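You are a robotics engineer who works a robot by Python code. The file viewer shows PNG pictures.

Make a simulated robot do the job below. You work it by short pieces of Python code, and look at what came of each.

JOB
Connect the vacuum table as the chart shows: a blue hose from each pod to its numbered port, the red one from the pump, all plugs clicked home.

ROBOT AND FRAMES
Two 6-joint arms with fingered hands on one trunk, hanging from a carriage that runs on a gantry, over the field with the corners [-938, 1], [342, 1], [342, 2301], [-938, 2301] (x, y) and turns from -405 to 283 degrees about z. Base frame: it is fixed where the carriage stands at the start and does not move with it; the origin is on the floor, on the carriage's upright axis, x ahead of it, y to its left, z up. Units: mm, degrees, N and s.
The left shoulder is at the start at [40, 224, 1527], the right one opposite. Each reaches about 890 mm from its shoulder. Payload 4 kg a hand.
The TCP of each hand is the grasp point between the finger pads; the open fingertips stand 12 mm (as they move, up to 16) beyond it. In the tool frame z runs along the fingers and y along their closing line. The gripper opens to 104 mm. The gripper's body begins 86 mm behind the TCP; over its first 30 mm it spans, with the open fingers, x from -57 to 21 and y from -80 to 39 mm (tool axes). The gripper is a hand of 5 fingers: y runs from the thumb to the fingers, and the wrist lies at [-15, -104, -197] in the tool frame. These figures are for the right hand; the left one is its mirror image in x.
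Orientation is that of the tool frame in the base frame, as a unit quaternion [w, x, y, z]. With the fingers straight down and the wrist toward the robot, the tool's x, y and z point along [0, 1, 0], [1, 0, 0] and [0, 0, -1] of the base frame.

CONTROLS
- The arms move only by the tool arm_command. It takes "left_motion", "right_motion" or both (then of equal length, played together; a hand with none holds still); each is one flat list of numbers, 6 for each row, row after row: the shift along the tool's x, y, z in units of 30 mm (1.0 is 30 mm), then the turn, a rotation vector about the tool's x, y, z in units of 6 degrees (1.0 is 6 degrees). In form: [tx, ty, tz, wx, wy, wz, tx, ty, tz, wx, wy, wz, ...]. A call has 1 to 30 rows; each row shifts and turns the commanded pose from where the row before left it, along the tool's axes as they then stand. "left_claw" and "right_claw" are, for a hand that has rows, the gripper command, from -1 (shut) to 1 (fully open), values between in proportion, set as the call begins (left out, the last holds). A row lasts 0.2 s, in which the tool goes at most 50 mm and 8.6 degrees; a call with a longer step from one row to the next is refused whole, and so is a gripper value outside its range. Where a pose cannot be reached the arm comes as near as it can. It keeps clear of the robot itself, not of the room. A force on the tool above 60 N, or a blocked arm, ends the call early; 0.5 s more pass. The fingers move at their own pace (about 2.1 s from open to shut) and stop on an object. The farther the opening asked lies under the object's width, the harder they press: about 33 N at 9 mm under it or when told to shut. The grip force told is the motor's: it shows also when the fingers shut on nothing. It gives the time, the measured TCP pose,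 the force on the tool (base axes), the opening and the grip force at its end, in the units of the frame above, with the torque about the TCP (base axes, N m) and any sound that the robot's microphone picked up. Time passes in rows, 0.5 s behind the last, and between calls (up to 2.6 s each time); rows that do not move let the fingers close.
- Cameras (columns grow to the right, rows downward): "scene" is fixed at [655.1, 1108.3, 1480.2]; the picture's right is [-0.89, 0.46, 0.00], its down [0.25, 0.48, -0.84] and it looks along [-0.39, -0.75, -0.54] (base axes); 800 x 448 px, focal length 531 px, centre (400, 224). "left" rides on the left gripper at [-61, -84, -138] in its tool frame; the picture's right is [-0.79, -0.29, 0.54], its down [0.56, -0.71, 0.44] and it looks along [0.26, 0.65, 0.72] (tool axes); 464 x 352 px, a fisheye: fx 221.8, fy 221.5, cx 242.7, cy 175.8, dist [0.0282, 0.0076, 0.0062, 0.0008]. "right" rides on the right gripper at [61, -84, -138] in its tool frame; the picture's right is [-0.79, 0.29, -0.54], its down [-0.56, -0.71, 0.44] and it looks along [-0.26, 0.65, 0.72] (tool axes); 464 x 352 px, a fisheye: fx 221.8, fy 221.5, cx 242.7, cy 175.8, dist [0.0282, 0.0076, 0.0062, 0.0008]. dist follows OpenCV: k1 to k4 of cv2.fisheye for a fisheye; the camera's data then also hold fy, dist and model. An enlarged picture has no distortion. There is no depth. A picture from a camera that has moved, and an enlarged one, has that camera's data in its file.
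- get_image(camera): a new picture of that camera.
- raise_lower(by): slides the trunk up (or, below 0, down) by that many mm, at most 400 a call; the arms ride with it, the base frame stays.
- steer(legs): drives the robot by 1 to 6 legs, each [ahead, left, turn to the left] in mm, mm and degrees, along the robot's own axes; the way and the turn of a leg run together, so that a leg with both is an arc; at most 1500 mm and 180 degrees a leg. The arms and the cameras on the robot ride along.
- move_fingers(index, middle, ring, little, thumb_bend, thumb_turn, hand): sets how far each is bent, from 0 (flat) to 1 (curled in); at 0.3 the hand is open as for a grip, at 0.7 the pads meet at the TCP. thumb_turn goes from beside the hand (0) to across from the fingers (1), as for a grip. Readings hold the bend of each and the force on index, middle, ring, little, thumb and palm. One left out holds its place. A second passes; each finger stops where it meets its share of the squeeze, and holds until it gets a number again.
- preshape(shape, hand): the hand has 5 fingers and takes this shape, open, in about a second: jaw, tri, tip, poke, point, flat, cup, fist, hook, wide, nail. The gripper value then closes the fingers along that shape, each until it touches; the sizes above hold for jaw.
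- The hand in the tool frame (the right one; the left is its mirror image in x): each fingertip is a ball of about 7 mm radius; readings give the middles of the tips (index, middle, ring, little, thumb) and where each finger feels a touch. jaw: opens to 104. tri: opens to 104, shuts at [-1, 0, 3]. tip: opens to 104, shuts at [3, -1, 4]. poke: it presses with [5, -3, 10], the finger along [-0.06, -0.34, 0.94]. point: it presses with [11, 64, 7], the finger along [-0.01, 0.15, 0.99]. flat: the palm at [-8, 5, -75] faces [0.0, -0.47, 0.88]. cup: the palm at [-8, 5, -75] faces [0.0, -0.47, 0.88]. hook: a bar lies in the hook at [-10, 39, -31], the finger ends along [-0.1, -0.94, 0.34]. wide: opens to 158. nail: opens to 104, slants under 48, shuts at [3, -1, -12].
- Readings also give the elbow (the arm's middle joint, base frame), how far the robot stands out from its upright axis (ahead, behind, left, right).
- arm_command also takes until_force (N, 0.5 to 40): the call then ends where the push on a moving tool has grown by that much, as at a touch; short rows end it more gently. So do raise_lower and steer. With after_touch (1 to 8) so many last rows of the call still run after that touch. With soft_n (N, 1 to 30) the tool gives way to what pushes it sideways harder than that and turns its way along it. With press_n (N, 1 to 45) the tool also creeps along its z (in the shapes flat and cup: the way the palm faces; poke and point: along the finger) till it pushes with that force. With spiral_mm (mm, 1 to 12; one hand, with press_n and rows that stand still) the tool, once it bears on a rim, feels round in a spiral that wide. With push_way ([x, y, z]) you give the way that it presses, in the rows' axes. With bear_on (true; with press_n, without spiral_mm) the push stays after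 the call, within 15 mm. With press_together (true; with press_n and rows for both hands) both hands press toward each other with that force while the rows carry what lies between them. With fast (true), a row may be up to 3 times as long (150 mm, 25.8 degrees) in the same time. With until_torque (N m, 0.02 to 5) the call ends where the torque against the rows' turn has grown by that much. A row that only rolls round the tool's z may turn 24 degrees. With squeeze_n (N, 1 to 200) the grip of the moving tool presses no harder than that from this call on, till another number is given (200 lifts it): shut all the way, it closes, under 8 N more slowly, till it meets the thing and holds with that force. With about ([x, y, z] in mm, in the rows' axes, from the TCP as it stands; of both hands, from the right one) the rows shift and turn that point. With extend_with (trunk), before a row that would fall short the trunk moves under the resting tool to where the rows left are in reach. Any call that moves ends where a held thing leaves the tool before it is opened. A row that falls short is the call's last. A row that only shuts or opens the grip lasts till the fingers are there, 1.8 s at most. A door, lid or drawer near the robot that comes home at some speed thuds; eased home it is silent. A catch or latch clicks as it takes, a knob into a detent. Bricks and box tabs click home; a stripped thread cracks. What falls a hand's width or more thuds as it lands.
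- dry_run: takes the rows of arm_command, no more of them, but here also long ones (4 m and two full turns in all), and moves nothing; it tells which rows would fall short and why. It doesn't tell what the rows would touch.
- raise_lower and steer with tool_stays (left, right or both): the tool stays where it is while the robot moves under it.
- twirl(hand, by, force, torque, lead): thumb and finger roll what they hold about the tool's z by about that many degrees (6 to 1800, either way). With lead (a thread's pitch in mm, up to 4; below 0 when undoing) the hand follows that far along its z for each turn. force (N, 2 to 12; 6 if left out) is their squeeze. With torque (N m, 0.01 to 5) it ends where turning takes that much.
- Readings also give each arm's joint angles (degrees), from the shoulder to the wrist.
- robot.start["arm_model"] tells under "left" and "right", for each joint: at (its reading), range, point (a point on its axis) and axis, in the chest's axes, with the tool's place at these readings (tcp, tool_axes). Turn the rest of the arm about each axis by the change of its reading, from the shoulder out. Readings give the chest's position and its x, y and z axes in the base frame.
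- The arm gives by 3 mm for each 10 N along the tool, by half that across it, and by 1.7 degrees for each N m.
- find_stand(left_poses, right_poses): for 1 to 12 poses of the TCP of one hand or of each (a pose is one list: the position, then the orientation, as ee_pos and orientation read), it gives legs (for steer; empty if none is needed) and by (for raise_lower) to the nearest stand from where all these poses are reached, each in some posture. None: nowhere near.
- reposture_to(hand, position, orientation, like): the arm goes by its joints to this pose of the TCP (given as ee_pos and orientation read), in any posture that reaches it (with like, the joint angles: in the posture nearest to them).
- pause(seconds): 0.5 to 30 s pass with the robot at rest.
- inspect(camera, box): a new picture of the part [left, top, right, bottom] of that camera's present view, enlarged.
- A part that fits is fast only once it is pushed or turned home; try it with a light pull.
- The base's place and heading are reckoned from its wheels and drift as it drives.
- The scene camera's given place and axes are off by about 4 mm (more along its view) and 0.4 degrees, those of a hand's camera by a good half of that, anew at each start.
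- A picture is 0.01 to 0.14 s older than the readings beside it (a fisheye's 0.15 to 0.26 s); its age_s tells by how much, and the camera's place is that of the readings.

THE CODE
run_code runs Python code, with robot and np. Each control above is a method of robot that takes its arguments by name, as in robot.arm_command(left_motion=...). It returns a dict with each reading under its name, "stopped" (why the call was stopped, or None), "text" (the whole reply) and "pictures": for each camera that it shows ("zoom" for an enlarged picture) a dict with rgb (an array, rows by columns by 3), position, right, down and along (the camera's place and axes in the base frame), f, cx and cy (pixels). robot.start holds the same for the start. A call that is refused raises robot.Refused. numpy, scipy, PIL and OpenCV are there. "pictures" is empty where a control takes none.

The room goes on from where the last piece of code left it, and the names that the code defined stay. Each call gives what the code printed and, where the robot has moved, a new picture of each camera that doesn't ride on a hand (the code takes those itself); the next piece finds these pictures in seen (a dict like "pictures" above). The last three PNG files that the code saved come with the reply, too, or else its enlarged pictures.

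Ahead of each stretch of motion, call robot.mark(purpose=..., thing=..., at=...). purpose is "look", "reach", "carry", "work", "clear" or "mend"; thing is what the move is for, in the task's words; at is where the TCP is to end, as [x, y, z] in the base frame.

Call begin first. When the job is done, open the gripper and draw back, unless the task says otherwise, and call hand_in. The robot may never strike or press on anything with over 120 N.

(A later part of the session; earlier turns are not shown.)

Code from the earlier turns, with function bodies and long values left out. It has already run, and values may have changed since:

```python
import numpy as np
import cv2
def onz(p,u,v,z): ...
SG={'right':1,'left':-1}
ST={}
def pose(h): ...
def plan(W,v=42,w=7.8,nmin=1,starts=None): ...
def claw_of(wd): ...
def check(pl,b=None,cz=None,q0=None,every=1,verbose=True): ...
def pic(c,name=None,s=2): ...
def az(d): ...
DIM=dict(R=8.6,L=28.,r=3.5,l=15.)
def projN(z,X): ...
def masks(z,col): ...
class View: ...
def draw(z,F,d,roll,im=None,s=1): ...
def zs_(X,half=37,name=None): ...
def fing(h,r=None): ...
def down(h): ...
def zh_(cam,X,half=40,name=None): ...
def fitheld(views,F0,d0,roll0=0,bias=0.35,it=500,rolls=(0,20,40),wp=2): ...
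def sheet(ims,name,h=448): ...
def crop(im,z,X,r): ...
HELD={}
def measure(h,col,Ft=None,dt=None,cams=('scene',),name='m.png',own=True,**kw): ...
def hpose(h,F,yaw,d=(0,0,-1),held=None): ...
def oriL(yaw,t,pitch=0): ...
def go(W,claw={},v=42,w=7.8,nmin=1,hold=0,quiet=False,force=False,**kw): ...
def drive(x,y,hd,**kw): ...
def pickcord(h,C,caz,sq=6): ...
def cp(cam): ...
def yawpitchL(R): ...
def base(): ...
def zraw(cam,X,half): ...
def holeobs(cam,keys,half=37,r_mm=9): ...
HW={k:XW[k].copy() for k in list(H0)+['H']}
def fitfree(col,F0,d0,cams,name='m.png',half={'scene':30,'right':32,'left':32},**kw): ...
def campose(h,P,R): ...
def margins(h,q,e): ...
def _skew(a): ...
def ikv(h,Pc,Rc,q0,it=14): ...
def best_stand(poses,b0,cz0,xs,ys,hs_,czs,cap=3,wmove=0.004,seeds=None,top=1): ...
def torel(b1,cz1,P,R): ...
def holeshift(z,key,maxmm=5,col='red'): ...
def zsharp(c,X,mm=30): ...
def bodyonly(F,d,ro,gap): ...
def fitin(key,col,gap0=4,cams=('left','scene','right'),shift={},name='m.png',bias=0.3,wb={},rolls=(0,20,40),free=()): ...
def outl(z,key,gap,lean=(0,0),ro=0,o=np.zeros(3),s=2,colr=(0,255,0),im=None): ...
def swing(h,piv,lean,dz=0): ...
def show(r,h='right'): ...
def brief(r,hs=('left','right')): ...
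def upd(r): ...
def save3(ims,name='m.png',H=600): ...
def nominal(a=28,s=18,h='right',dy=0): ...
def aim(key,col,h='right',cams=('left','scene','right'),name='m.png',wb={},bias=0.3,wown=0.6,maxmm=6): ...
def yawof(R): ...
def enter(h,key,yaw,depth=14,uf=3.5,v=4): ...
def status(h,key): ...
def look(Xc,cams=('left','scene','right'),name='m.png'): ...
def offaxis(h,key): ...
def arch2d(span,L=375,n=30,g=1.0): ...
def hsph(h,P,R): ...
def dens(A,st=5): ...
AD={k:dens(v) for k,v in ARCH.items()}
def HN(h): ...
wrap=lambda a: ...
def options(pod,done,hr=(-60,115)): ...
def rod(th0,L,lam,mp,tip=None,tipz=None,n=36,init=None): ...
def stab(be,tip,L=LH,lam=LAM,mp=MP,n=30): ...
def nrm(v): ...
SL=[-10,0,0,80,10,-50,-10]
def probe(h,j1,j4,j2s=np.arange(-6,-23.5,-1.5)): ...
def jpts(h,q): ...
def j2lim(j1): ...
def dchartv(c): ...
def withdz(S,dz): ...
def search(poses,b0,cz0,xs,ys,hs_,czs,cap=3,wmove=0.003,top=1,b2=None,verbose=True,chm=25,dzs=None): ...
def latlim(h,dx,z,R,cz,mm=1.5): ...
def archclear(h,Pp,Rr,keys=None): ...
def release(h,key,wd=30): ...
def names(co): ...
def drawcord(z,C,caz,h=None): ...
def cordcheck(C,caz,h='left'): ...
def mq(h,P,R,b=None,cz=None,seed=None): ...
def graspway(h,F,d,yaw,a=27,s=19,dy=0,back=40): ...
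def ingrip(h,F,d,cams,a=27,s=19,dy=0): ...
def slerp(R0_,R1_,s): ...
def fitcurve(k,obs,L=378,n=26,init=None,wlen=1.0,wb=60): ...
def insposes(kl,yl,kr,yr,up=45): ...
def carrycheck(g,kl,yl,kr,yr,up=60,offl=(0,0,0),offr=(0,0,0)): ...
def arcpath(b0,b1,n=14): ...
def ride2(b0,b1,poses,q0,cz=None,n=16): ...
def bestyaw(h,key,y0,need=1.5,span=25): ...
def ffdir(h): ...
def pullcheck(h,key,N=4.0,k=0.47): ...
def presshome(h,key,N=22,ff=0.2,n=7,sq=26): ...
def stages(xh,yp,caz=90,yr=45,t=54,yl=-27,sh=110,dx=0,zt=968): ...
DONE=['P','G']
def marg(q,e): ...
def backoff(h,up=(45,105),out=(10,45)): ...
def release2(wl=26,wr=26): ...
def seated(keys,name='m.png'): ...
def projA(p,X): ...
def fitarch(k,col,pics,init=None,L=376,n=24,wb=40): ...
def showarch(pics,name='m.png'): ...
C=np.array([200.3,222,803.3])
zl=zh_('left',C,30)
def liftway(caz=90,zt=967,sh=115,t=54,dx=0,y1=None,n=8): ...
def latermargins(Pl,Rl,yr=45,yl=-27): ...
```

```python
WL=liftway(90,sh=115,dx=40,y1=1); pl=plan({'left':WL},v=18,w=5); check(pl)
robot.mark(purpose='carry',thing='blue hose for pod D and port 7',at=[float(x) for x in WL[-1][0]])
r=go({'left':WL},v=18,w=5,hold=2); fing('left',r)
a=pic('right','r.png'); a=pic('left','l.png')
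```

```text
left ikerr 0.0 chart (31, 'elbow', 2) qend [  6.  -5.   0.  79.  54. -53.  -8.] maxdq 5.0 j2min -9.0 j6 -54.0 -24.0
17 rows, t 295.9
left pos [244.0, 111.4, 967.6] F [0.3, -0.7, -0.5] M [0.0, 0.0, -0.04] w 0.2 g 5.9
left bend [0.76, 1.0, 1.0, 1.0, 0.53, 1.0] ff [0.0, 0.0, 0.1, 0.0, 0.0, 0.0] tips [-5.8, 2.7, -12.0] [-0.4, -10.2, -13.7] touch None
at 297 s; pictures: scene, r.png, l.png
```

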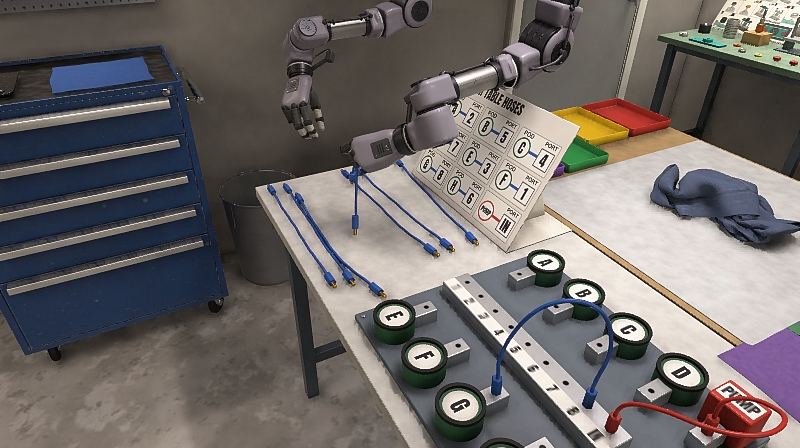

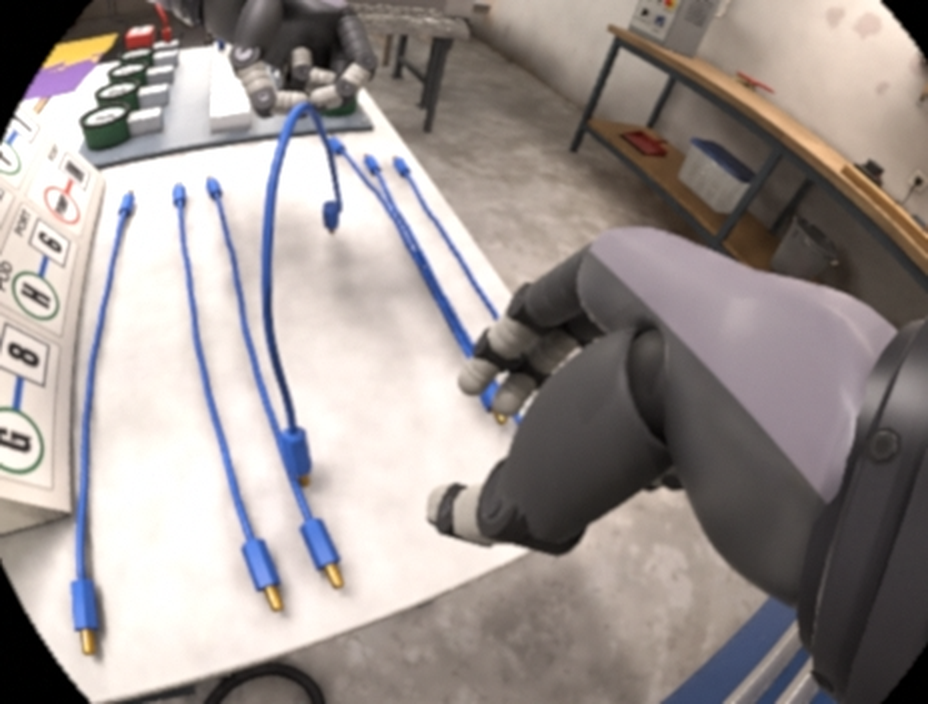

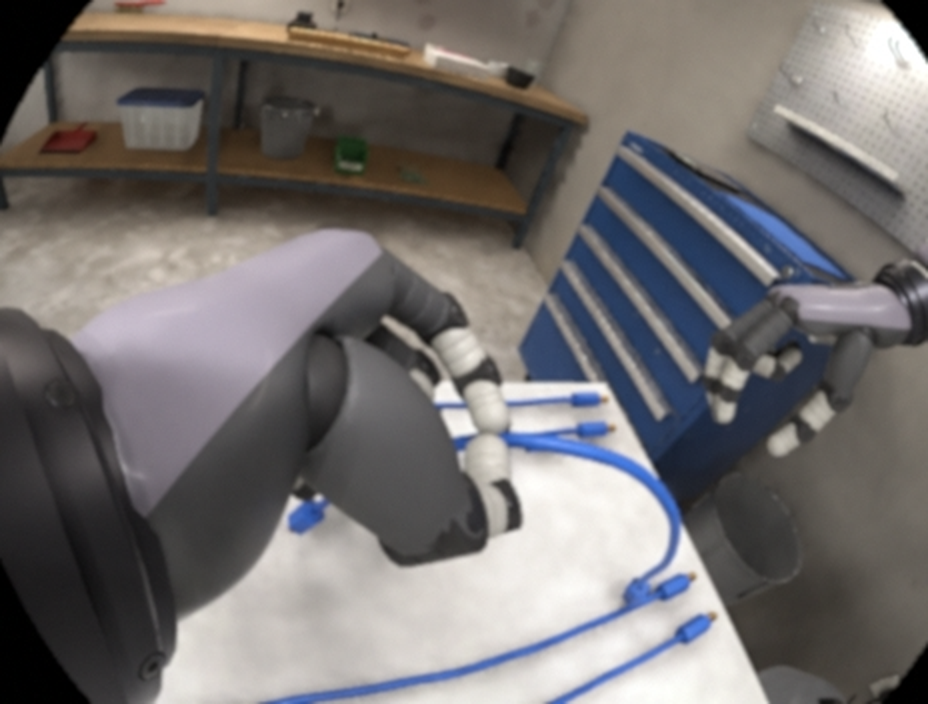

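```python
def pinat(cam,u,v,z=801.5): return onz(cp(cam),u/2,v/2,z)
T0=pinat('right',304,483); print(T0)
Fr,dr_,ro=fitfree('blue',T0+[0,5,14],[-0.05,-0.35,-0.93],('left','right'),bias=0.8,wp=3,half={'left':20,'right':24})
for a_ in (24,28,32): print(a_,{y:mq('right',*hpose('right',Fr,y,dr_,held=nominal(a_,19,'right',-5))) for y in (25,32,40,48,55)})
```

```text
[190.2 -48.3 801.5]
F [190.4 -43.3 814.3] d [  5. -39. -92.] tip [191.1 -49.2 800.3] roll -6 score 944
24 {25: -5.1, 32: -3.9, 40: -2.7, 48: -1.6, 55: -0.9}
28 {25: -3.4, 32: -2.2, 40: -1.0, 48: -0.0, 55: 0.7}
32 {25: -1.6, 32: -0.4, 40: 0.7, 48: 1.6, 55: 2.4}
at 298 s; pictures: m.png
```

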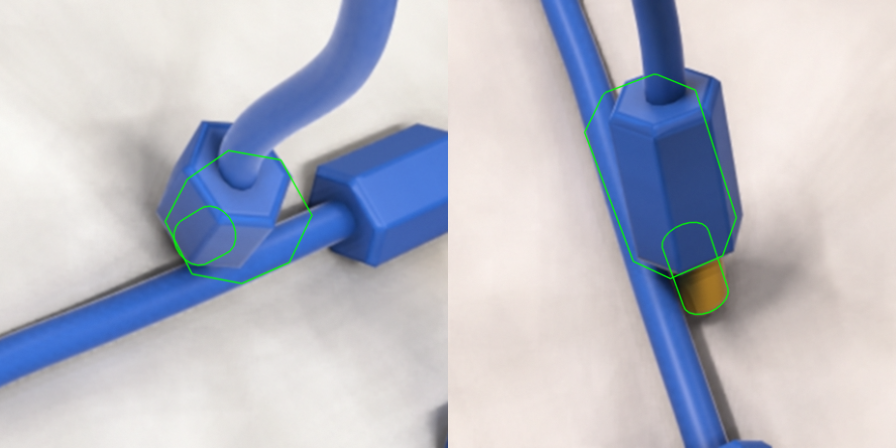

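```python
LIE={1:[(395,-125),(395,-80),(396,100),(392,285),(392,335)],2:[(357,-120),(357,-72),(359,100),(356,295),(356,345)],3:[(344,-55),(345,-5),(351,100),(351,220),(345,280),(328,356),(318,405)],
 6:[(188,-128),(187,-80),(187,0),(182,50),(176,100),(172,200),(160,290),(158,340)],7:[(150,-128),(145,-80),(145,0),(140,50),(137,100),(131,200),(119,286),(117,338)],8:[(23,-126),(28,-78),(37,-30),(42,50),(47,150),(53,290),(56,340)]}
ODO=np.array([-2.5,0,0])
def neutral(v,bias):
    z=v.z; m=np.zeros(z['rgb'].shape[:2],np.uint8)
    for k,pl_ in LIE.items():
        A_=dens(np.c_[np.array(pl_,float),np.full(len(pl_),803.3)]+ODO,2); n=len(A_); s=np.arange(n)*2.; body=(s<50)|(s>s[-1]-50); A_[body,2]=807; rr=np.where(body,9.5,5.2)
        dep=(A_-z['position'])@z['along']; uv=projN(z,A_)
        for (u,w),d_,r_ in zip(uv,dep,rr):
            if d_>50 and -200<u<1200 and -200<w<800: cv2.circle(m,(int(u),int(w)),int(r_*z['f']/d_),1,-1)
    m=m[v.y0:v.y1,v.x0:v.x1]>0; v.b=np.where(m,np.minimum(v.b,bias/(1+bias)),v.b).astype(np.float32); return v
def fitfree(col,F0,d0,cams,name='m.png',half={'scene':30,'right':32,'left':32},bias=0.8,**kw):
    F0=np.array(F0,float); d0=nrm(d0)
    zs=[zs_(F0-5*d0,half[c]) if c=='scene' else zh_(c,F0-7*d0,half[c]) for c in cams]
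    F,d,ro,sc=fitheld([neutral(View(z,col,F0-7*d0,42),bias) for z in zs],F0,d0,bias=bias,**kw)
    sheet([crop(draw(z,F,d,ro),z,F-7*d,38) for z in zs],name)
    print('F',F,'d',np.round(d*100),'tip',F+d*DIM['l'],'roll',round(ro),'score',round(sc)); return F,d,ro
Fr,dr_,ro=fitfree('blue',T0+[0,5,14],[-0.05,-0.35,-0.93],('left','right'),bias=0.8,wp=3,half={'left':20,'right':24})
for a_ in (24,28,32): print(a_,{y:mq('right',*hpose('right',Fr,y,dr_,held=nominal(a_,19,'right',-5))) for y in (25,32,40,48,55)})
```

```text
F [191.7 -43.2 814.4] d [ -6. -41. -91.] tip [190.8 -49.5 800.6] roll 42 score 713
24 {25: -5.5, 32: -4.2, 40: -2.8, 48: -1.5, 55: -0.1}
28 {25: -3.9, 32: -2.5, 40: -1.1, 48: 0.2, 55: 1.7}
32 {25: -2.2, 32: -0.8, 40: 0.5, 48: 2.0, 55: 3.5}
at 298 s; pictures: m.png
```

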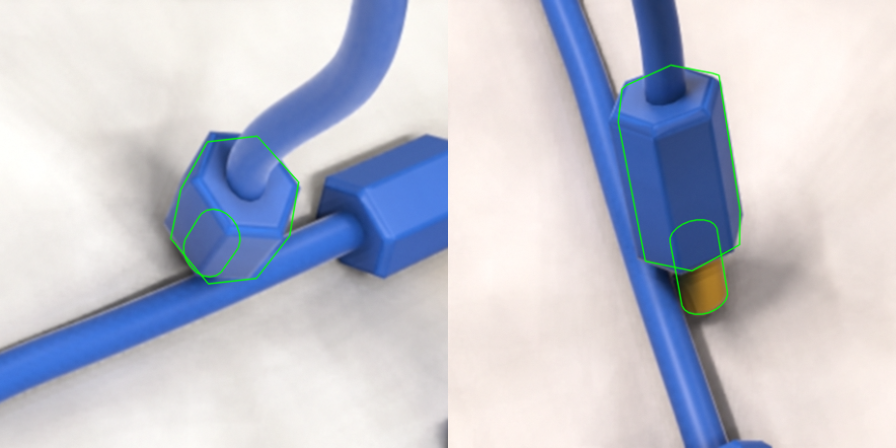

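```python
def nominal(a=28,s=18,h='right',dy=0,x0=0.3):
    d=np.array([-SG[h]*np.sin(np.radians(a)),np.sin(np.radians(dy)),np.cos(np.radians(a))]); d/=np.linalg.norm(d); return (np.array([SG[h]*x0,0.0,3.5])+s*d,d)
Fr=np.array([191.9,-43.2,814.4]); dr_=nrm([-0.04,-0.41,-0.91])
WR=graspway('right',Fr,dr_,55,29,19,-5); check(plan({'right':WR},v=20,w=5))
robot.mark(purpose='reach',thing='blue hose plug for port 7',at=[float(x) for x in WR[-1][0]])
r=go({'right':WR},claw={'right':claw_of(38)},v=20,w=5,hold=1)
Fr,dr_=ingrip('right',Fr,dr_,('left','right'),29,19,-5)
```

```text
right ikerr 0.0 chart (162, 'fore', 10) qend [ 18. -10.   0.  50.  17. -62. -43.] maxdq 5.0 j2min -10.0 j6 -73.0 -62.0
11 rows, t 300.9
right pos [192.8, -38.2, 833.5] F [0.7, 0.2, -0.3] M [-0.03, -0.02, 0.03] w 36.4 g 0.0
F [191.8 -43.1 814.5] d [ -4. -42. -91.] tip [191.1 -49.5 800.7] roll 50 score 658
grip point error in tool [ 1.4  2.6 -1.9] axis in tool [-49.  -9.  87.] [-48.  -9.  87.]
at 301 s; pictures: scene, m.png
```

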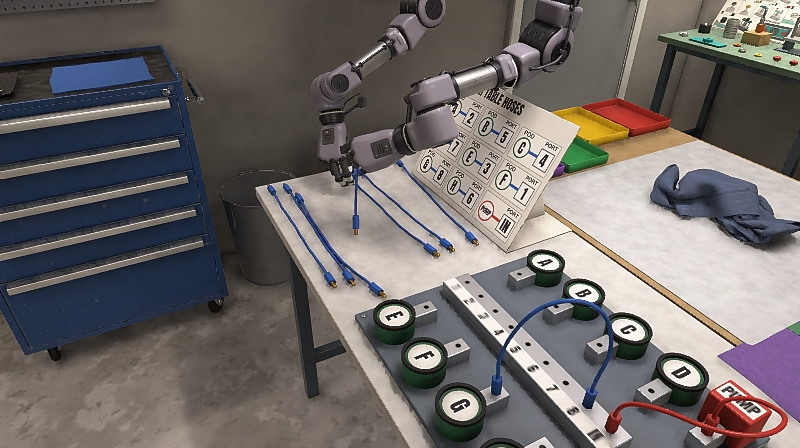

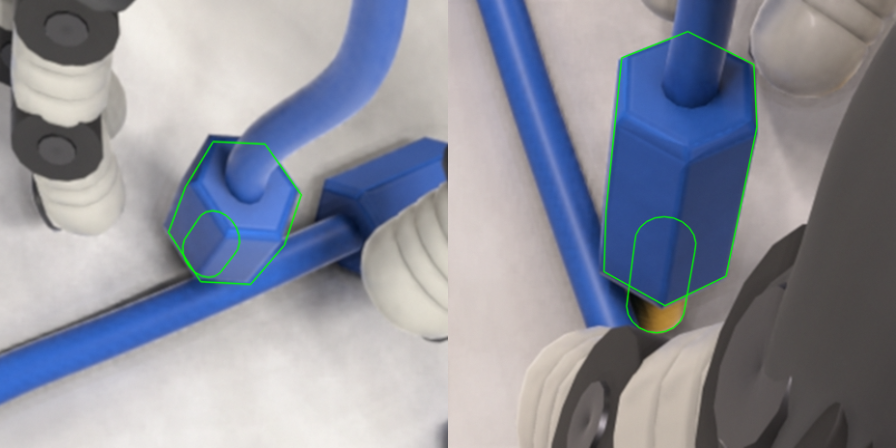

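```python
def closeon(h,F,d,a,s,dy,sq=12):
    p,R=pose(h); Fn,dn=nominal(a,s,h,dy); e=R.T@(F-d*s-p)-(Fn-dn*s)
    r=upd(robot.arm_command(**{h+'_motion':[float(x) for x in e/30]+[0.]*3+[0.]*6*4,h+'_claw':-1},squeeze_n=sq)); brief(r,[h]); fing(h,r)
    HELD[h]=(*nominal(a-2,s+1,h,dy),0.); return r
r=closeon('right',Fr,dr_,29,19,-5)
def riseway(F1,yaw):
    p,R=pose('right'); Ph,Rh=hpose('right',F1,yaw,[0,0,-1],held=nominal(22,20,'right',-5))
    return [(p+[2,-6,45],R),(p*0.4+Ph*0.6+[0,-14,0],slerp(R,Rh,0.6)),(Ph,Rh)]
pL=pose('left')[0]
for y_,yw in ((-45,30),(-45,36),(-55,32)): print(y_,yw,mq('right',*riseway([205,y_,1034],yw)[-1]))
```

```text
right pos [195.2, -35.3, 835.6] F [-0.6, -0.1, 0.2] M [0.03, -0.05, 0.01] w 5.8 g 11.6
right bend [0.7, 0.66, 0.96, 0.97, 0.67, 1.0] ff [3.7, 4.7, 0.0, 0.1, 8.2, 0.1] tips [5.8, 5.9, 4.2] [-0.3, -12.5, 3.3] touch [[3.1, 3.5, 2.3], [-9.0, 6.5, 3.6], None, None, [-3.2, -5.9, 2.9]]
-45 30 3.4
-45 36 5.5
-55 32 6.3
at 303 s; pictures: scene
```

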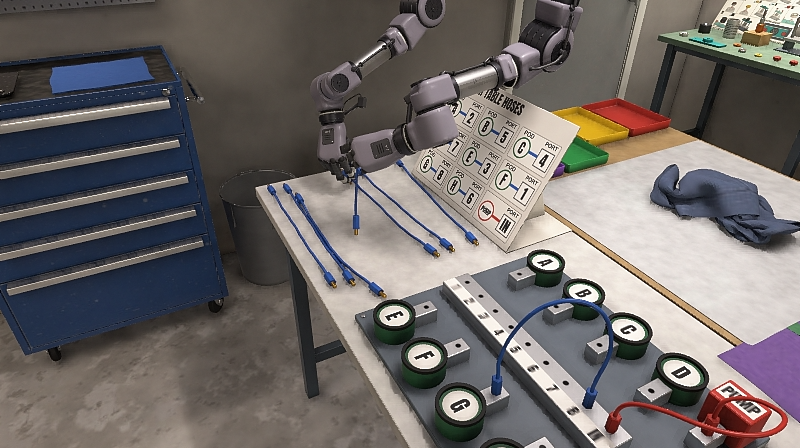

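```python
WR=riseway([207,-42,1016],31); check(plan({'right':WR},v=26,w=5))
robot.mark(purpose='carry',thing='blue hose plug for port 7',at=[float(x) for x in WR[-1][0]])
r=go({'right':WR},v=26,w=5); fing('right',r)
robot.mark(purpose='reach',thing='blue hose plug for pod D',at=[270.,165.,835.])
r=upd(robot.preshape(shape='tri',hand='left')); brief(r)
a=pic('right','r.png')
```

```text
right ikerr 0.0 chart (146, 'fore', 4) qend [ -2.  -7.   0. 109.  28. -77. -20.] maxdq 8.0 j2min -10.0 j6 -77.0 -62.0
11 rows, t 305.3
right pos [207.5, -40.9, 1041.5] F [-0.3, 1.0, -1.0] M [-0.06, 0.0, -0.04] w 6.2 g 11.6
right bend [0.7, 0.67, 1.0, 1.0, 0.67, 1.0] ff [5.8, 7.2, 0.1, 0.0, 10.4, 0.0] tips [6.2, 4.3, 4.4] [-0.7, -12.1, 3.0] touch [[2.8, 3.8, 0.5], [-8.4, 8.2, 3.9], None, None, [-1.9, -6.6, 1.9]]
left pos [244.0, 111.5, 967.5] F [-0.6, 0.6, -0.8] M [-0.02, 0.01, -0.02] w 96.7 g 0.0
right pos [207.7, -41.0, 1041.2] F [0.2, 0.0, -0.1] M [-0.02, 0.01, -0.01] w 6.2 g 11.8
at 306 s; pictures: scene, r.png
```

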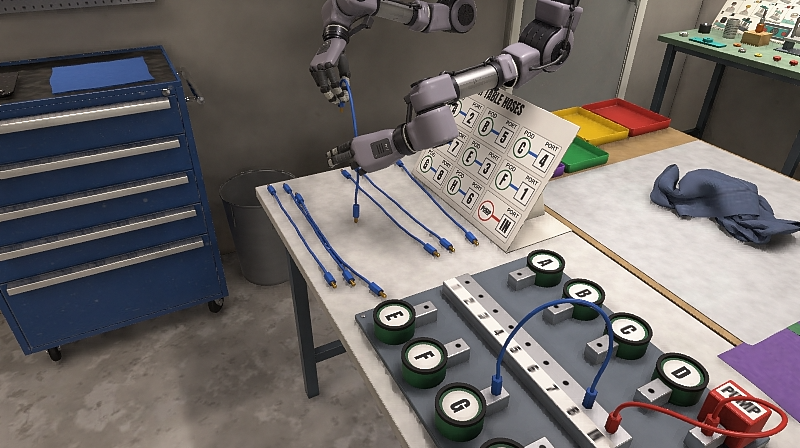

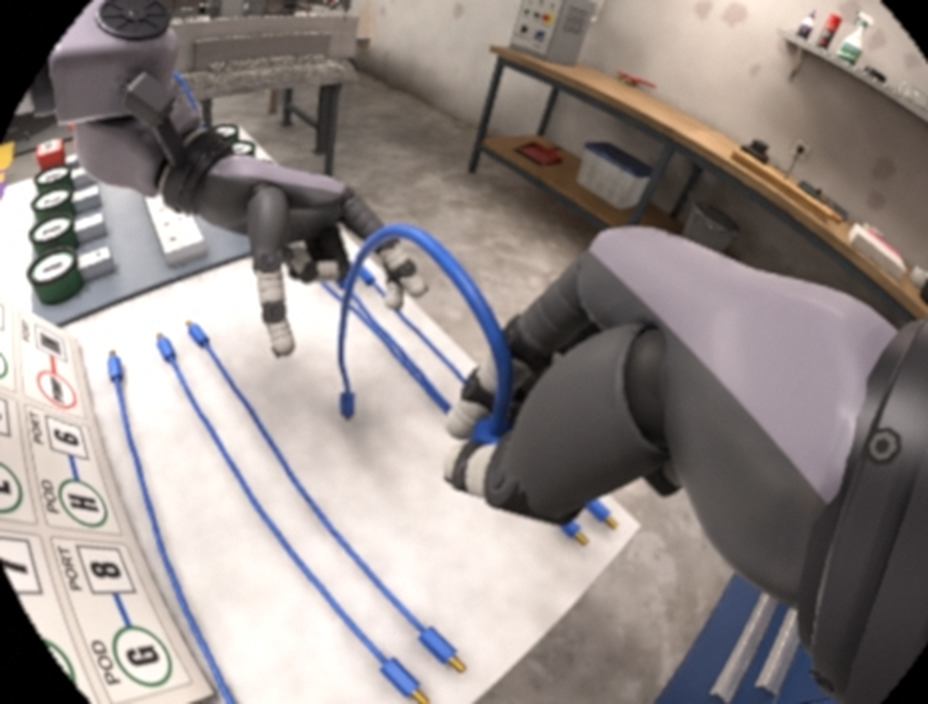

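```python
def findpin(Xg,rad=70):
    z=zs_(np.r_[Xg[:2],815],30); _,pm=masks(z,'blue'); n,lab,st,ce=cv2.connectedComponentsWithStats((pm>0.5).astype(np.uint8)); out=[]
    for i in range(1,n):
        if st[i,4]>60:
            X=onz(z,ce[i][0]+.5,ce[i][1]+.5,806); out.append((round(float(np.linalg.norm(X[:2]-Xg[:2]))),X,st[i,4]))
    return sorted(out,key=lambda t:t[0])
def plug2(Xg):
    c=findpin(np.array(Xg,float)); print([(a,X.round(),n) for a,X,n in c]); T=c[0][1]
    return fitfree('blue',T+[0,0,9],[0,0,-1],('scene','right'),bias=0.8,wp=3,half={'right':20,'scene':22})
F2,d2,ro2=plug2([255,125])
print({y:mq('left',*hpose('left',F2,y,d2,held=nominal(27,19,'left',-4)),seed=SL) for y in (-40,-35,-30,-25,-20,-15,-10)})
```

```text
[(7, array([259., 131., 806.]), np.int32(846))]
F [257.1 128.2 814.1] d [ 11.  11. -99.] tip [258.8 129.8 799.1] roll 47 score 909
{-40: -8.6, -35: -2.0, -30: 2.9, -25: 4.7, -20: 4.5, -15: 3.3, -10: 2.0}
at 306 s; pictures: m.png
```

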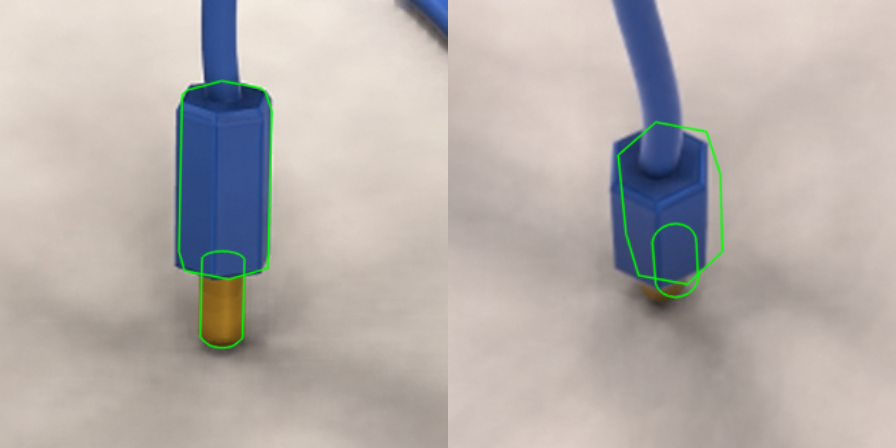

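```python
F2=np.array([255.3,128.3,814.6]); d2=nrm([0.09,0.10,-1])
p,R=pose('left'); G_=graspway('left',F2,d2,-22,24,19,-4,back=45)
WL=[(p+[12,42,-22],slerp(R,G_[0][1],0.25))]+G_; check(plan({'left':WL},v=22,w=5))
r=go({'left':WL},claw={'left':claw_of(38)},v=22,w=5,hold=1)
F2,d2=ingrip('left',F2,d2,('left','right'),24,19,-4)
```

```text
left ikerr 0.0 chart (52, 'elbow', 0) qend [ 19.  -9.   0.  45.  41. -38. -51.] maxdq 8.0 j2min -9.0 j6 -54.0 -38.0
15 rows, t 309.6
left pos [252.8, 127.6, 834.1] F [-0.1, 0.2, -0.4] M [0.0, 0.0, 0.05] w 38.0 g 0.1
F [256.6 129.9 815.8] d [ 12.  10. -99.] tip [258.5 131.5 800.8] roll 3 score 628
grip point error in tool [ 1.   1.3 -4. ] axis in tool [43. -4. 90.] [41. -7. 91.]
at 310 s; pictures: scene, m.png
```

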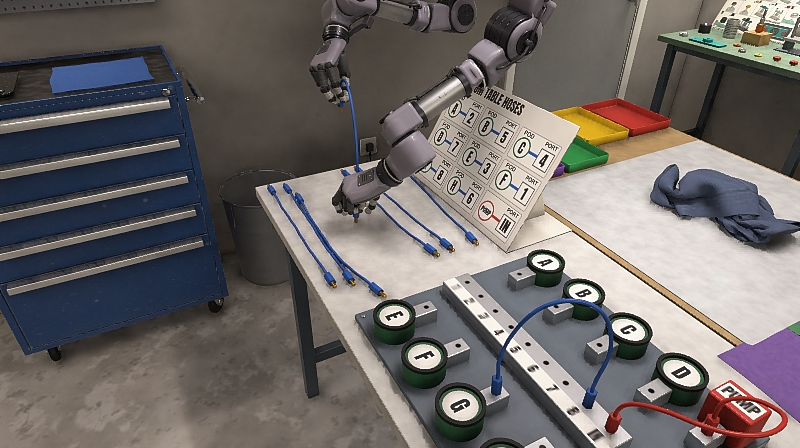

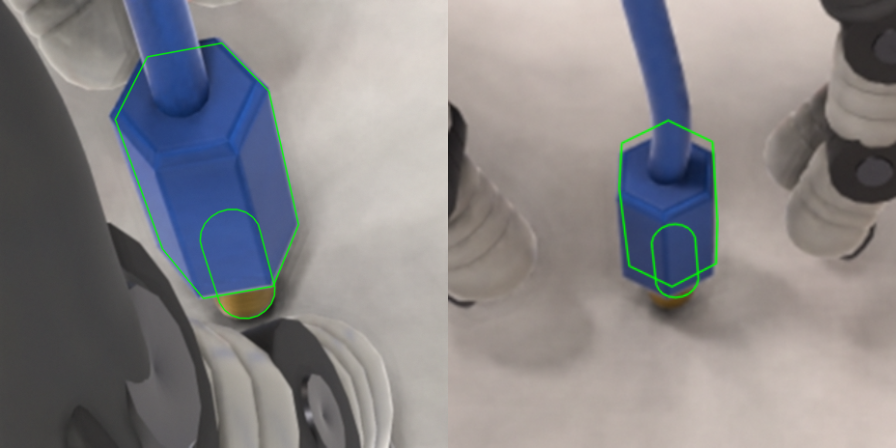

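```python
r=closeon('left',F2-[0,0,0.7],d2,24,20,-4)
def hclear(h,key,yaw,a=16,keys=None):
    o=[]
    for dz in (0,30):
        P,R=hpose(h,HW[key]+[0,0,dz],yaw,held=nominal(a,19,h,-5,x0=-3)); c,rr=hsph(h,P,R)
        for k in (keys or DONE):
            rad=np.where(AD[k][:,2]<872,8.,3.3); o.append((round(float((np.linalg.norm(c[:,None]-AD[k][None],axis=2)-rr[:,None]-rad).min())),k))
    return min(o)
print('L at D',{y:hclear('left','D',y) for y in range(-10,81,10)})
print('R at p7',{y:hclear('right','p7',y) for y in range(0,121,10)})
```

```text
left pos [254.6, 128.2, 840.2] F [-0.6, 0.9, 0.1] M [0.01, -0.01, -0.02] w 7.6 g 10.2
left bend [0.65, 0.68, 0.95, 0.96, 0.66, 1.0] ff [1.1, 0.6, 0.0, 0.0, 1.4, 0.1] tips [-7.6, 12.5, 4.8] [0.5, -13.8, 2.7] touch [[-6.4, 6.4, 3.8], [5.5, 6.1, 7.6], None, None, [-0.5, -7.1, 4.3]]
L at D {-10: (23, 'P'), 0: (21, 'P'), 10: (19, 'P'), 20: (17, 'P'), 30: (19, 'P'), 40: (25, 'P'), 50: (33, 'P'), 60: (38, 'P'), 70: (39, 'P'), 80: (40, 'P')}
R at p7 {0: (22, 'G'), 10: (20, 'G'), 20: (18, 'G'), 30: (15, 'G'), 40: (12, 'G'), 50: (9, 'G'), 60: (8, 'G'), 70: (7, 'G'), 80: (4, 'G'), 90: (-1, 'G'), 100: (-7, 'G'), 110: (-19, 'G'), 120: (-30, 'G')}
at 311 s; pictures: scene
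```

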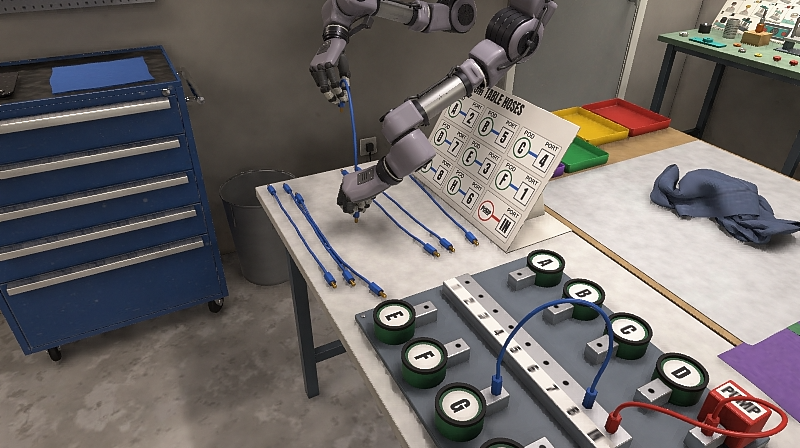

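```python
HELD['right']=(*nominal(22,19,'right',-5,x0=-4),0.); HELD['left']=(*nominal(22,22,'left',-4,x0=0),0.)
def insposes(kl,yl,kr,yr,up=45):
    return [(h,*hpose(h,HW[k]+[0,0,dz],y,held=hd)) for h,k,y in (('left',kl,yl),('right',kr,yr)) for dz,hd in ((0,nominal(26,20,h,-5)),(up,nominal(18,20,h,-5)),(18,nominal(11,20,h,-5,x0=-5)))]
for yl,yr in ((10,60),(0,60),(-10,55),(-5,70)):
    print(yl,yr); g=search(insposes('D',yl,'p7',yr),base(),1521,np.arange(-420,-100,15),np.arange(440,720,12),np.arange(10,50,4),[1490,1521,1560],cap=3,wmove=0.001,verbose=False,top=2)
```

```text
10 60
stand [-255.  452.   42. 1560.] margins [-1.1  1.4 -1.2  1.   1.  -1.5] chart 128 arch 103
stand [-300.  452.   38. 1521.] margins [ 5.7  0.9 -2.  -0.2  1.8 -0.9] chart 91 arch 107
0 60
stand [-330.  464.   34. 1490.] margins [ 6.5  3.  -0.1 -0.3  2.2 -0.7] chart 66 arch 91
stand [-300.  464.   38. 1521.] margins [ 2.4  2.  -0.8  3.   2.3 -0.5] chart 84 arch 87
-10 55
stand [-345.  488.   34. 1490.] margins [ 0.8  2.5 -0.5  4.5  3.2  0.3] chart 61 arch 71
stand [-330.  524.   30. 1521.] margins [ 4.6  2.  -0.9 -0.3  2.1 -0.6] chart 98 arch 73
-5 70
stand [-300.  452.   38. 1490.] margins [4.9 3.5 0.5 3.  3.5 0.4] chart 53 arch 80
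stand [-285.  440.   42. 1490.] margins [ 2.5  2.5 -0.4  6.3  2.3  0.8] chart 40 arch 79
at 311 s; pictures: none, as the robot has not moved
```

```python
g=search(insposes('D',-8,'p7',68),base(),1521,np.arange(-380,-200,8),np.arange(420,600,6),np.arange(24,46,2),[ST['chest position'][2]],cap=3,wmove=0.0003,verbose=True,top=3)
b=base(); b1=tuple(g[:3])
A=carrycheck(g,'D',-8,'p7',68,up=55,offl=(-8,-18,0),offr=(-14,-30,0))
p,R=pose('left'); W={'left':[(p+[3,6,35],R),A['left']],'right':[A['right']]}; q=check(plan(W,v=24,w=5)); ride2(b,b1,A,q)
```

```text
stand [-284.   474.    38.  1521.7] margins [0.9 3.  0.3 2.6 3.3 0.4] chart 81 arch 72
    left [ 35  -5  24  54 -55 -68]
    left [ 17  -9  63  36 -64 -51]
    left [ 14 -11  62  31 -56 -55]
    right [ 31  -4  31  55 -46 -55]
    right [ 17  -9  62  32 -52 -38]
    right [ 16 -11  58  25 -44 -40]
stand [-284.   486.    36.  1521.7] margins [ 4.7  2.9  0.1  2.5  2.6 -0.2] chart 81 arch 75
stand [-276.   480.    38.  1521.7] margins [ 3.9  2.4 -0.3  4.6  2.7 -0.2] chart 75 arch 74
carry poses now [223.9 111.1 920.1] [261.1  -9.9 918.6]
left ikerr 0.0 chart (81, 'elbow', 3) qend [ 15.  -9.   0.  68.  36. -69. -47.] maxdq 7.0 j2min -9.0 j6 -69.0 -39.0
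right ikerr 0.0 chart (148, 'fore', 0) qend [ 12.  -6.   0.  72.  36. -59. -36.] maxdq 7.0 j2min -8.0 j6 -77.0 -59.0
arms (58, 'index', 'index', 8)
left chart 81 arches (15, 'G', 'hand') path [[224, 111], [221, 290], [192, 467], [140, 638], [63, 799]]
right chart 60 arches (17, 'G', 'hand') path [[261, -10], [274, 175], [262, 361], [223, 542], [159, 717]]
base min y 21 max x -228
at 311 s; pictures: none, as the robot has not moved
```

```python
robot.mark(purpose='carry',thing='blue hose to pod D and port 7',at=[float(x) for x in hpose('right',HW['p7']+[0,0,27],68)[0]])
r=go(W,v=22,w=5); fing('left',r); fing('right',r)
r=drive(*b1); fing('left',r); fing('right',r)
F,d=measure('right','blue',cams=('left','scene'),bias=0.3,name='a.png',wp=4)
F,d=measure('left','blue',cams=('right','scene'),bias=0.3,name='m.png',wp=4)
```

```text
8 rows, t 314.1
left pos [224.1, 110.4, 918.3] F [-0.5, 1.6, -0.4] M [-0.05, 0.05, 0.04] w 7.4 g 12.1
right pos [258.4, -9.9, 917.0] F [-0.2, -0.7, 0.2] M [0.04, -0.01, -0.03] w 5.9 g 11.9
left bend [0.65, 0.69, 1.0, 1.0, 0.67, 1.0] ff [6.3, 4.5, 0.1, 0.0, 9.8, 0.1] tips [-7.6, 12.5, 4.8] [-0.2, -10.8, 2.5] touch [[-5.2, 9.1, 2.5], [6.1, 5.4, 6.6], None, None, [-1.0, -5.1, 4.5]]
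right bend [0.71, 0.67, 1.0, 1.0, 0.67, 1.0] ff [4.3, 8.9, 0.1, 0.0, 10.3, 0.0] tips [6.9, 3.1, 3.2] [-0.7, -12.1, 3.0] touch [[0.8, 3.5, 1.1], [-8.9, 7.9, 3.5], None, None, [-2.4, -5.7, 1.7]]
left pos [56.6, 804.2, 919.5] F [-0.3, 0.3, -0.3] M [-0.03, 0.01, -0.02] w 7.9 g 12.3
right pos [153.0, 720.3, 917.2] F [0.0, -0.1, -0.6] M [0.03, -0.02, 0.01] w 5.5 g 12.3
t 317.3 base [-287.7, 475.4, 38.2] [-287.7, 476.4, 1521.4]
left bend [0.66, 0.7, 1.0, 1.0, 0.67, 1.0] ff [7.2, 3.6, 0.1, 0.0, 10.0, 0.0] tips [-7.6, 12.5, 4.8] [-0.2, -10.8, 2.5] touch [[-5.6, 9.3, 3.4], [5.8, 4.3, 7.0], None, None, [-0.2, -5.8, 4.6]]
right bend [0.71, 0.67, 1.0, 1.0, 0.67, 1.0] ff [3.6, 9.6, 0.1, 0.1, 10.0, 0.1] tips [5.5, 3.1, 3.0] [-0.1, -10.1, 3.1] touch [[0.7, 2.9, 0.3], [-9.0, 8.4, 4.2], None, None, [-2.1, -4.9, 3.1]]
right F [155.4 721.1 894.6] d [-15.  10. -98.] tip [153.  722.6 879.6] | tool F [-10.3  -0.4  20.3] d [-20.  -6.  98.] a=11.8 roll 33 score 292
left F [ 56.8 798.  895.1] d [ -7. -11. -99.] tip [ 55.8 796.3 880.1] | tool F [ 3.4 -0.6 24.9] d [ 26. -12.  96.] a=15.1 roll 47 score 862
at 318 s; pictures: scene, a.png, m.png
```

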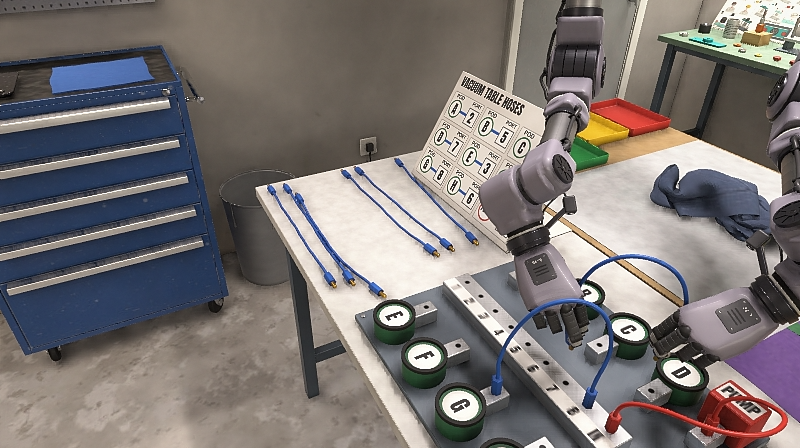

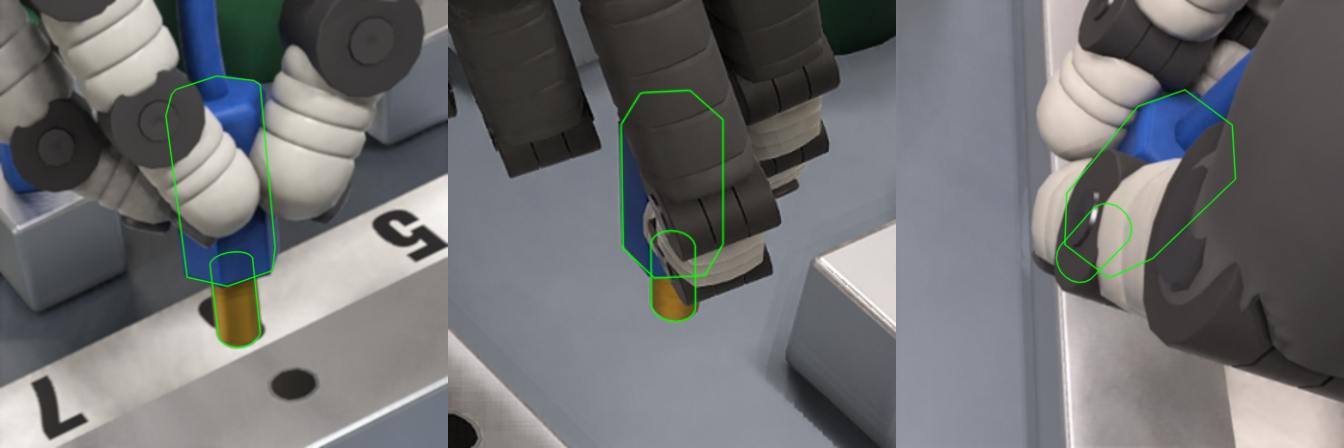

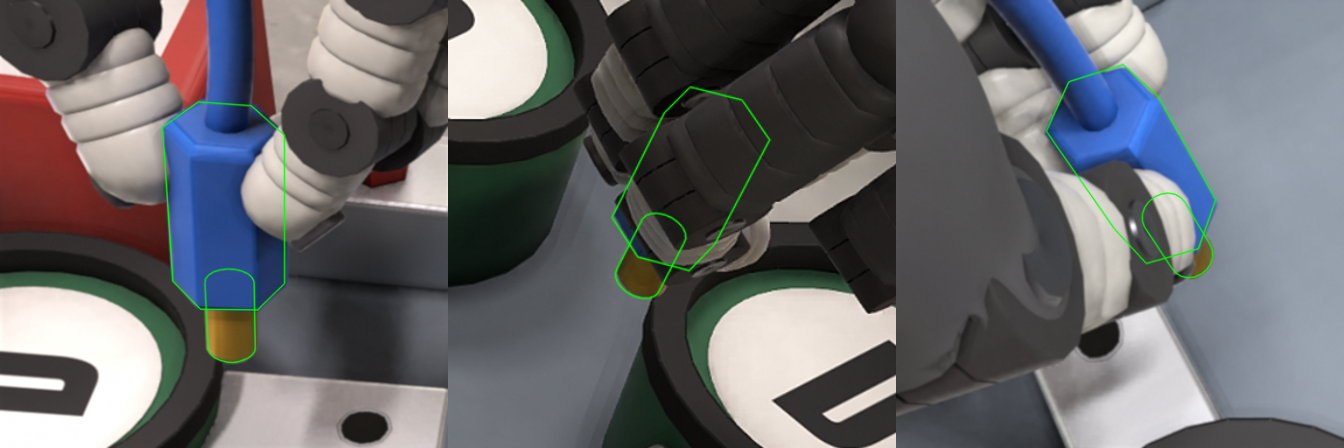

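```python
yr=bestyaw('right','p7',66,need=0.9,span=12); yl=bestyaw('left','D',-5,need=0.9,span=20)
W={'left':[hpose('left',HW['D']+[0,0,DIM['l']+8],yl)],'right':[hpose('right',HW['p7']+[-4,-7,DIM['l']+18],yr),hpose('right',HW['p7']+[0,0,DIM['l']+6],yr)]}; check(plan(W,v=14,w=4))
r=go(W,v=14,w=4,hold=1); fing('right',r)
F,d=aim('p7','blue','right',name='m.png')
```

```text
yaw 69 margins [1.4, 2.6]
yaw -5 margins [2.2, 3.4]
left ikerr 0.0 chart (317, 'elbow', 0) qend [ 15.  -9.   0.  61.  36. -56. -54.] maxdq 3.0 j2min -9.0 j6 -69.0 -56.0
right ikerr 0.0 chart (60, 'wrist', 0) qend [ 17. -10.   0.  58.  25. -47. -39.] maxdq 5.0 j2min -11.0 j6 -59.0 -47.0
arms (53, 'index', 'index', 4)
7 rows, t 319.3
left pos [69.8, 819.8, 885.7] F [0.3, 0.1, -1.4] M [0.01, -0.03, 0.05] w 6.6 g 12.3
right pos [169.0, 747.6, 883.1] F [-0.3, -0.5, 0.0] M [-0.03, 0.02, -0.02] w 4.2 g 12.0
right bend [0.71, 0.67, 1.0, 1.0, 0.67, 1.0] ff [3.3, 9.9, 0.0, 0.0, 10.1, 0.1] tips [5.7, 2.8, 3.4] [-0.1, -10.1, 3.1] touch [[1.3, 3.4, 0.3], [-8.6, 8.6, 4.2], None, None, [-2.1, -5.8, 3.4]]
  left hole shift -0.5 -6.0 q 0.02 unused
  scene hole shift -0.0 0.1 q 0.94
  right hole shift -0.1 1.0 q 0.42 unused
tip-hole [-0.8 -0.4  6. ] d [  -3.    0. -100.] | tool F [-10.9  -0.7  20.3] a=10.0 dy -4 score 285
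at 319 s; pictures: scene, m.png
```

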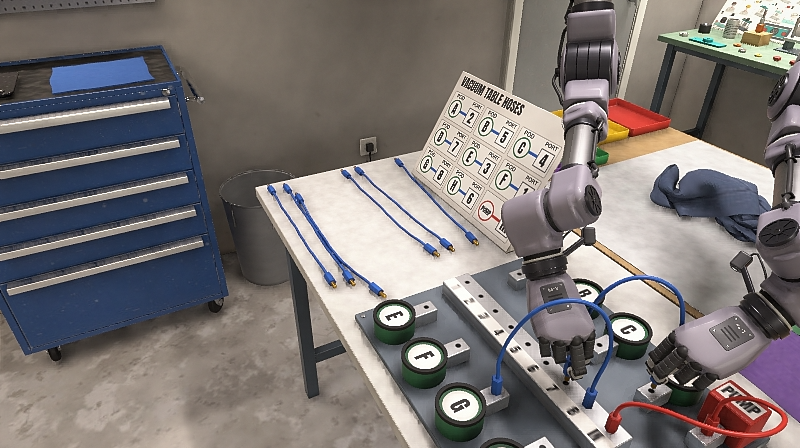

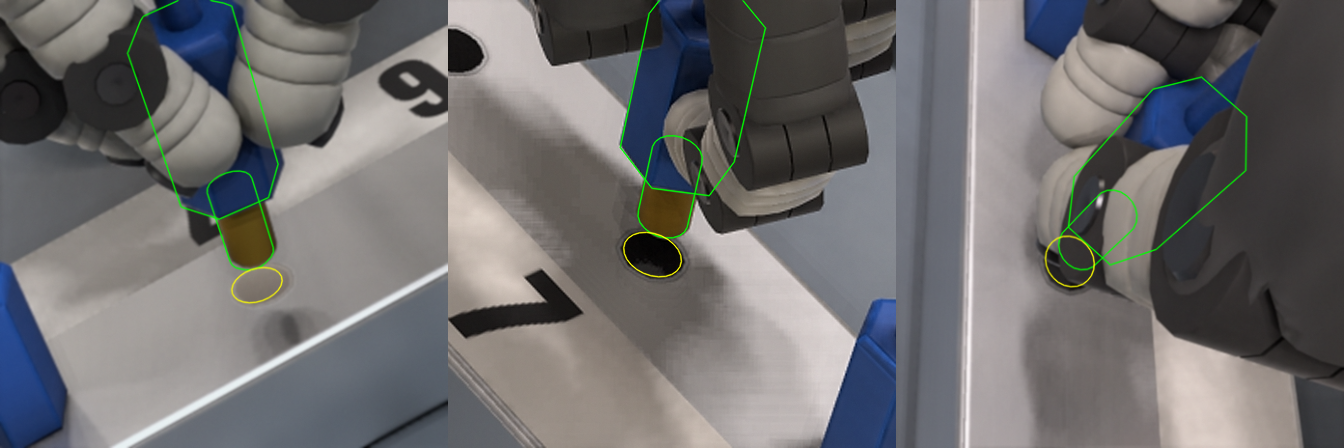

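```python
def plugin(h,key,yaw,N=22,sq=26):
    robot.mark(purpose='work',thing='blue hose plug into '+('port '+key[1] if key[0]=='p' else 'pod '+key),at=[float(x) for x in hpose(h,HW[key],yaw)[0]])
    r=enter(h,key,yaw,depth=10); o,g=offaxis(h,key)
    if g>12.3: print('NOT IN'); look(HW[key]+[0,0,12]); return False
    r=presshome(h,key,N=N,sq=sq); fing(h,r)
    if 'snap' not in str(r.get('heard')): print('NO SNAP'); look(HW[key]+[0,0,12]); return False
    r=pullcheck(h,key); look(HW[key]+[0,0,12],name='a.png'); return True
yr=bestyaw('right','p7',69,need=0.6,span=9)
ok=plugin('right','p7',yr)
if ok: F,d=aim('D','blue','left',name='m.png')
```

```text
yaw 72 margins [1.3, 2.4]
7 rows, t 321.2
STOPPED: stopped in row 7 (right hand): the force on the tool changed by as much as was asked; the commanded pose now lies on the row's line, as far along as the tool got
right pos [169.4, 748.0, 871.0] F [0.8, -1.2, -2.9] M [0.04, 0.02, -0.01] w 4.2 g 12.2
t 321.2 {'ee_pos': [169.4, 748.0, 871.0], 'contact_force': [0.8, -1.2, -2.9], 'moment': [0.04, 0.02, -0.01], 'gripper_width': 4.2, 'grasp_force': 12.2, 'finger forces': [3.2, 9.9, 0.0, 0.0, 9.9, 0.0]} | heard: None
  rigid model: gap 9.3 axis at hole [ 0.8 -0. ] d [  -0.   -0. -100.] moment at hole [ 8.  3. -0.] Ncm
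** heard snap at 322.9
t 322.9 {'ee_pos': [169.4, 747.6, 858.8], 'contact_force': [-3.3, -4.5, 21.6], 'mean force': [-1.0, -2.11, 15.68], 'moment': [-0.03, -0.1, 0.03], 'gripper_width': 4.5, 'grasp_force': 26.6, 'finger forces': [0.1, 19.7, 0.0, 0.0, 31.5, 0.1]} | heard: snap
  rigid model: gap -2.8 axis at hole [ 0.9 -0.2] d [   1.    0. -100.] moment at hole [10. -4.  6.] Ncm
right bend [0.72, 0.68, 1.0, 1.0, 0.68, 1.0] ff [0.1, 19.7, 0.0, 0.0, 31.5, 0.1] tips [5.0, -0.2, 2.3] [0.1, -10.1, 2.5] touch [None, [-9.1, 8.5, 1.5], None, None, [-1.2, -5.5, 2.4]]
t 324.9 {'ee_pos': [168.9, 747.1, 860.5], 'contact_force': [2.9, 0.3, -6.8], 'mean force': [3.44, 0.14, -5.83], 'moment': [0.01, -0.08, -0.02], 'gripper_width': 3.4, 'grasp_force': 25.7, 'finger forces': [0.1, 19.1, 0.0, 0.0, 22.4, 0.0]} | heard: None
  rose 1.7
  left hole shift -0.1 0.1 q 0.75
  scene hole shift 0.1 0.1 q 1.00
  right hole shift 0.5 1.2 q 0.78
tip-hole [ 1.  -2.9  7.8] d [   5.   -9. -100.] | tool F [ 1.4 -1.2 25. ] a=10.3 dy -4 score 1128
at 327 s; pictures: scene, a.png, m.png
```

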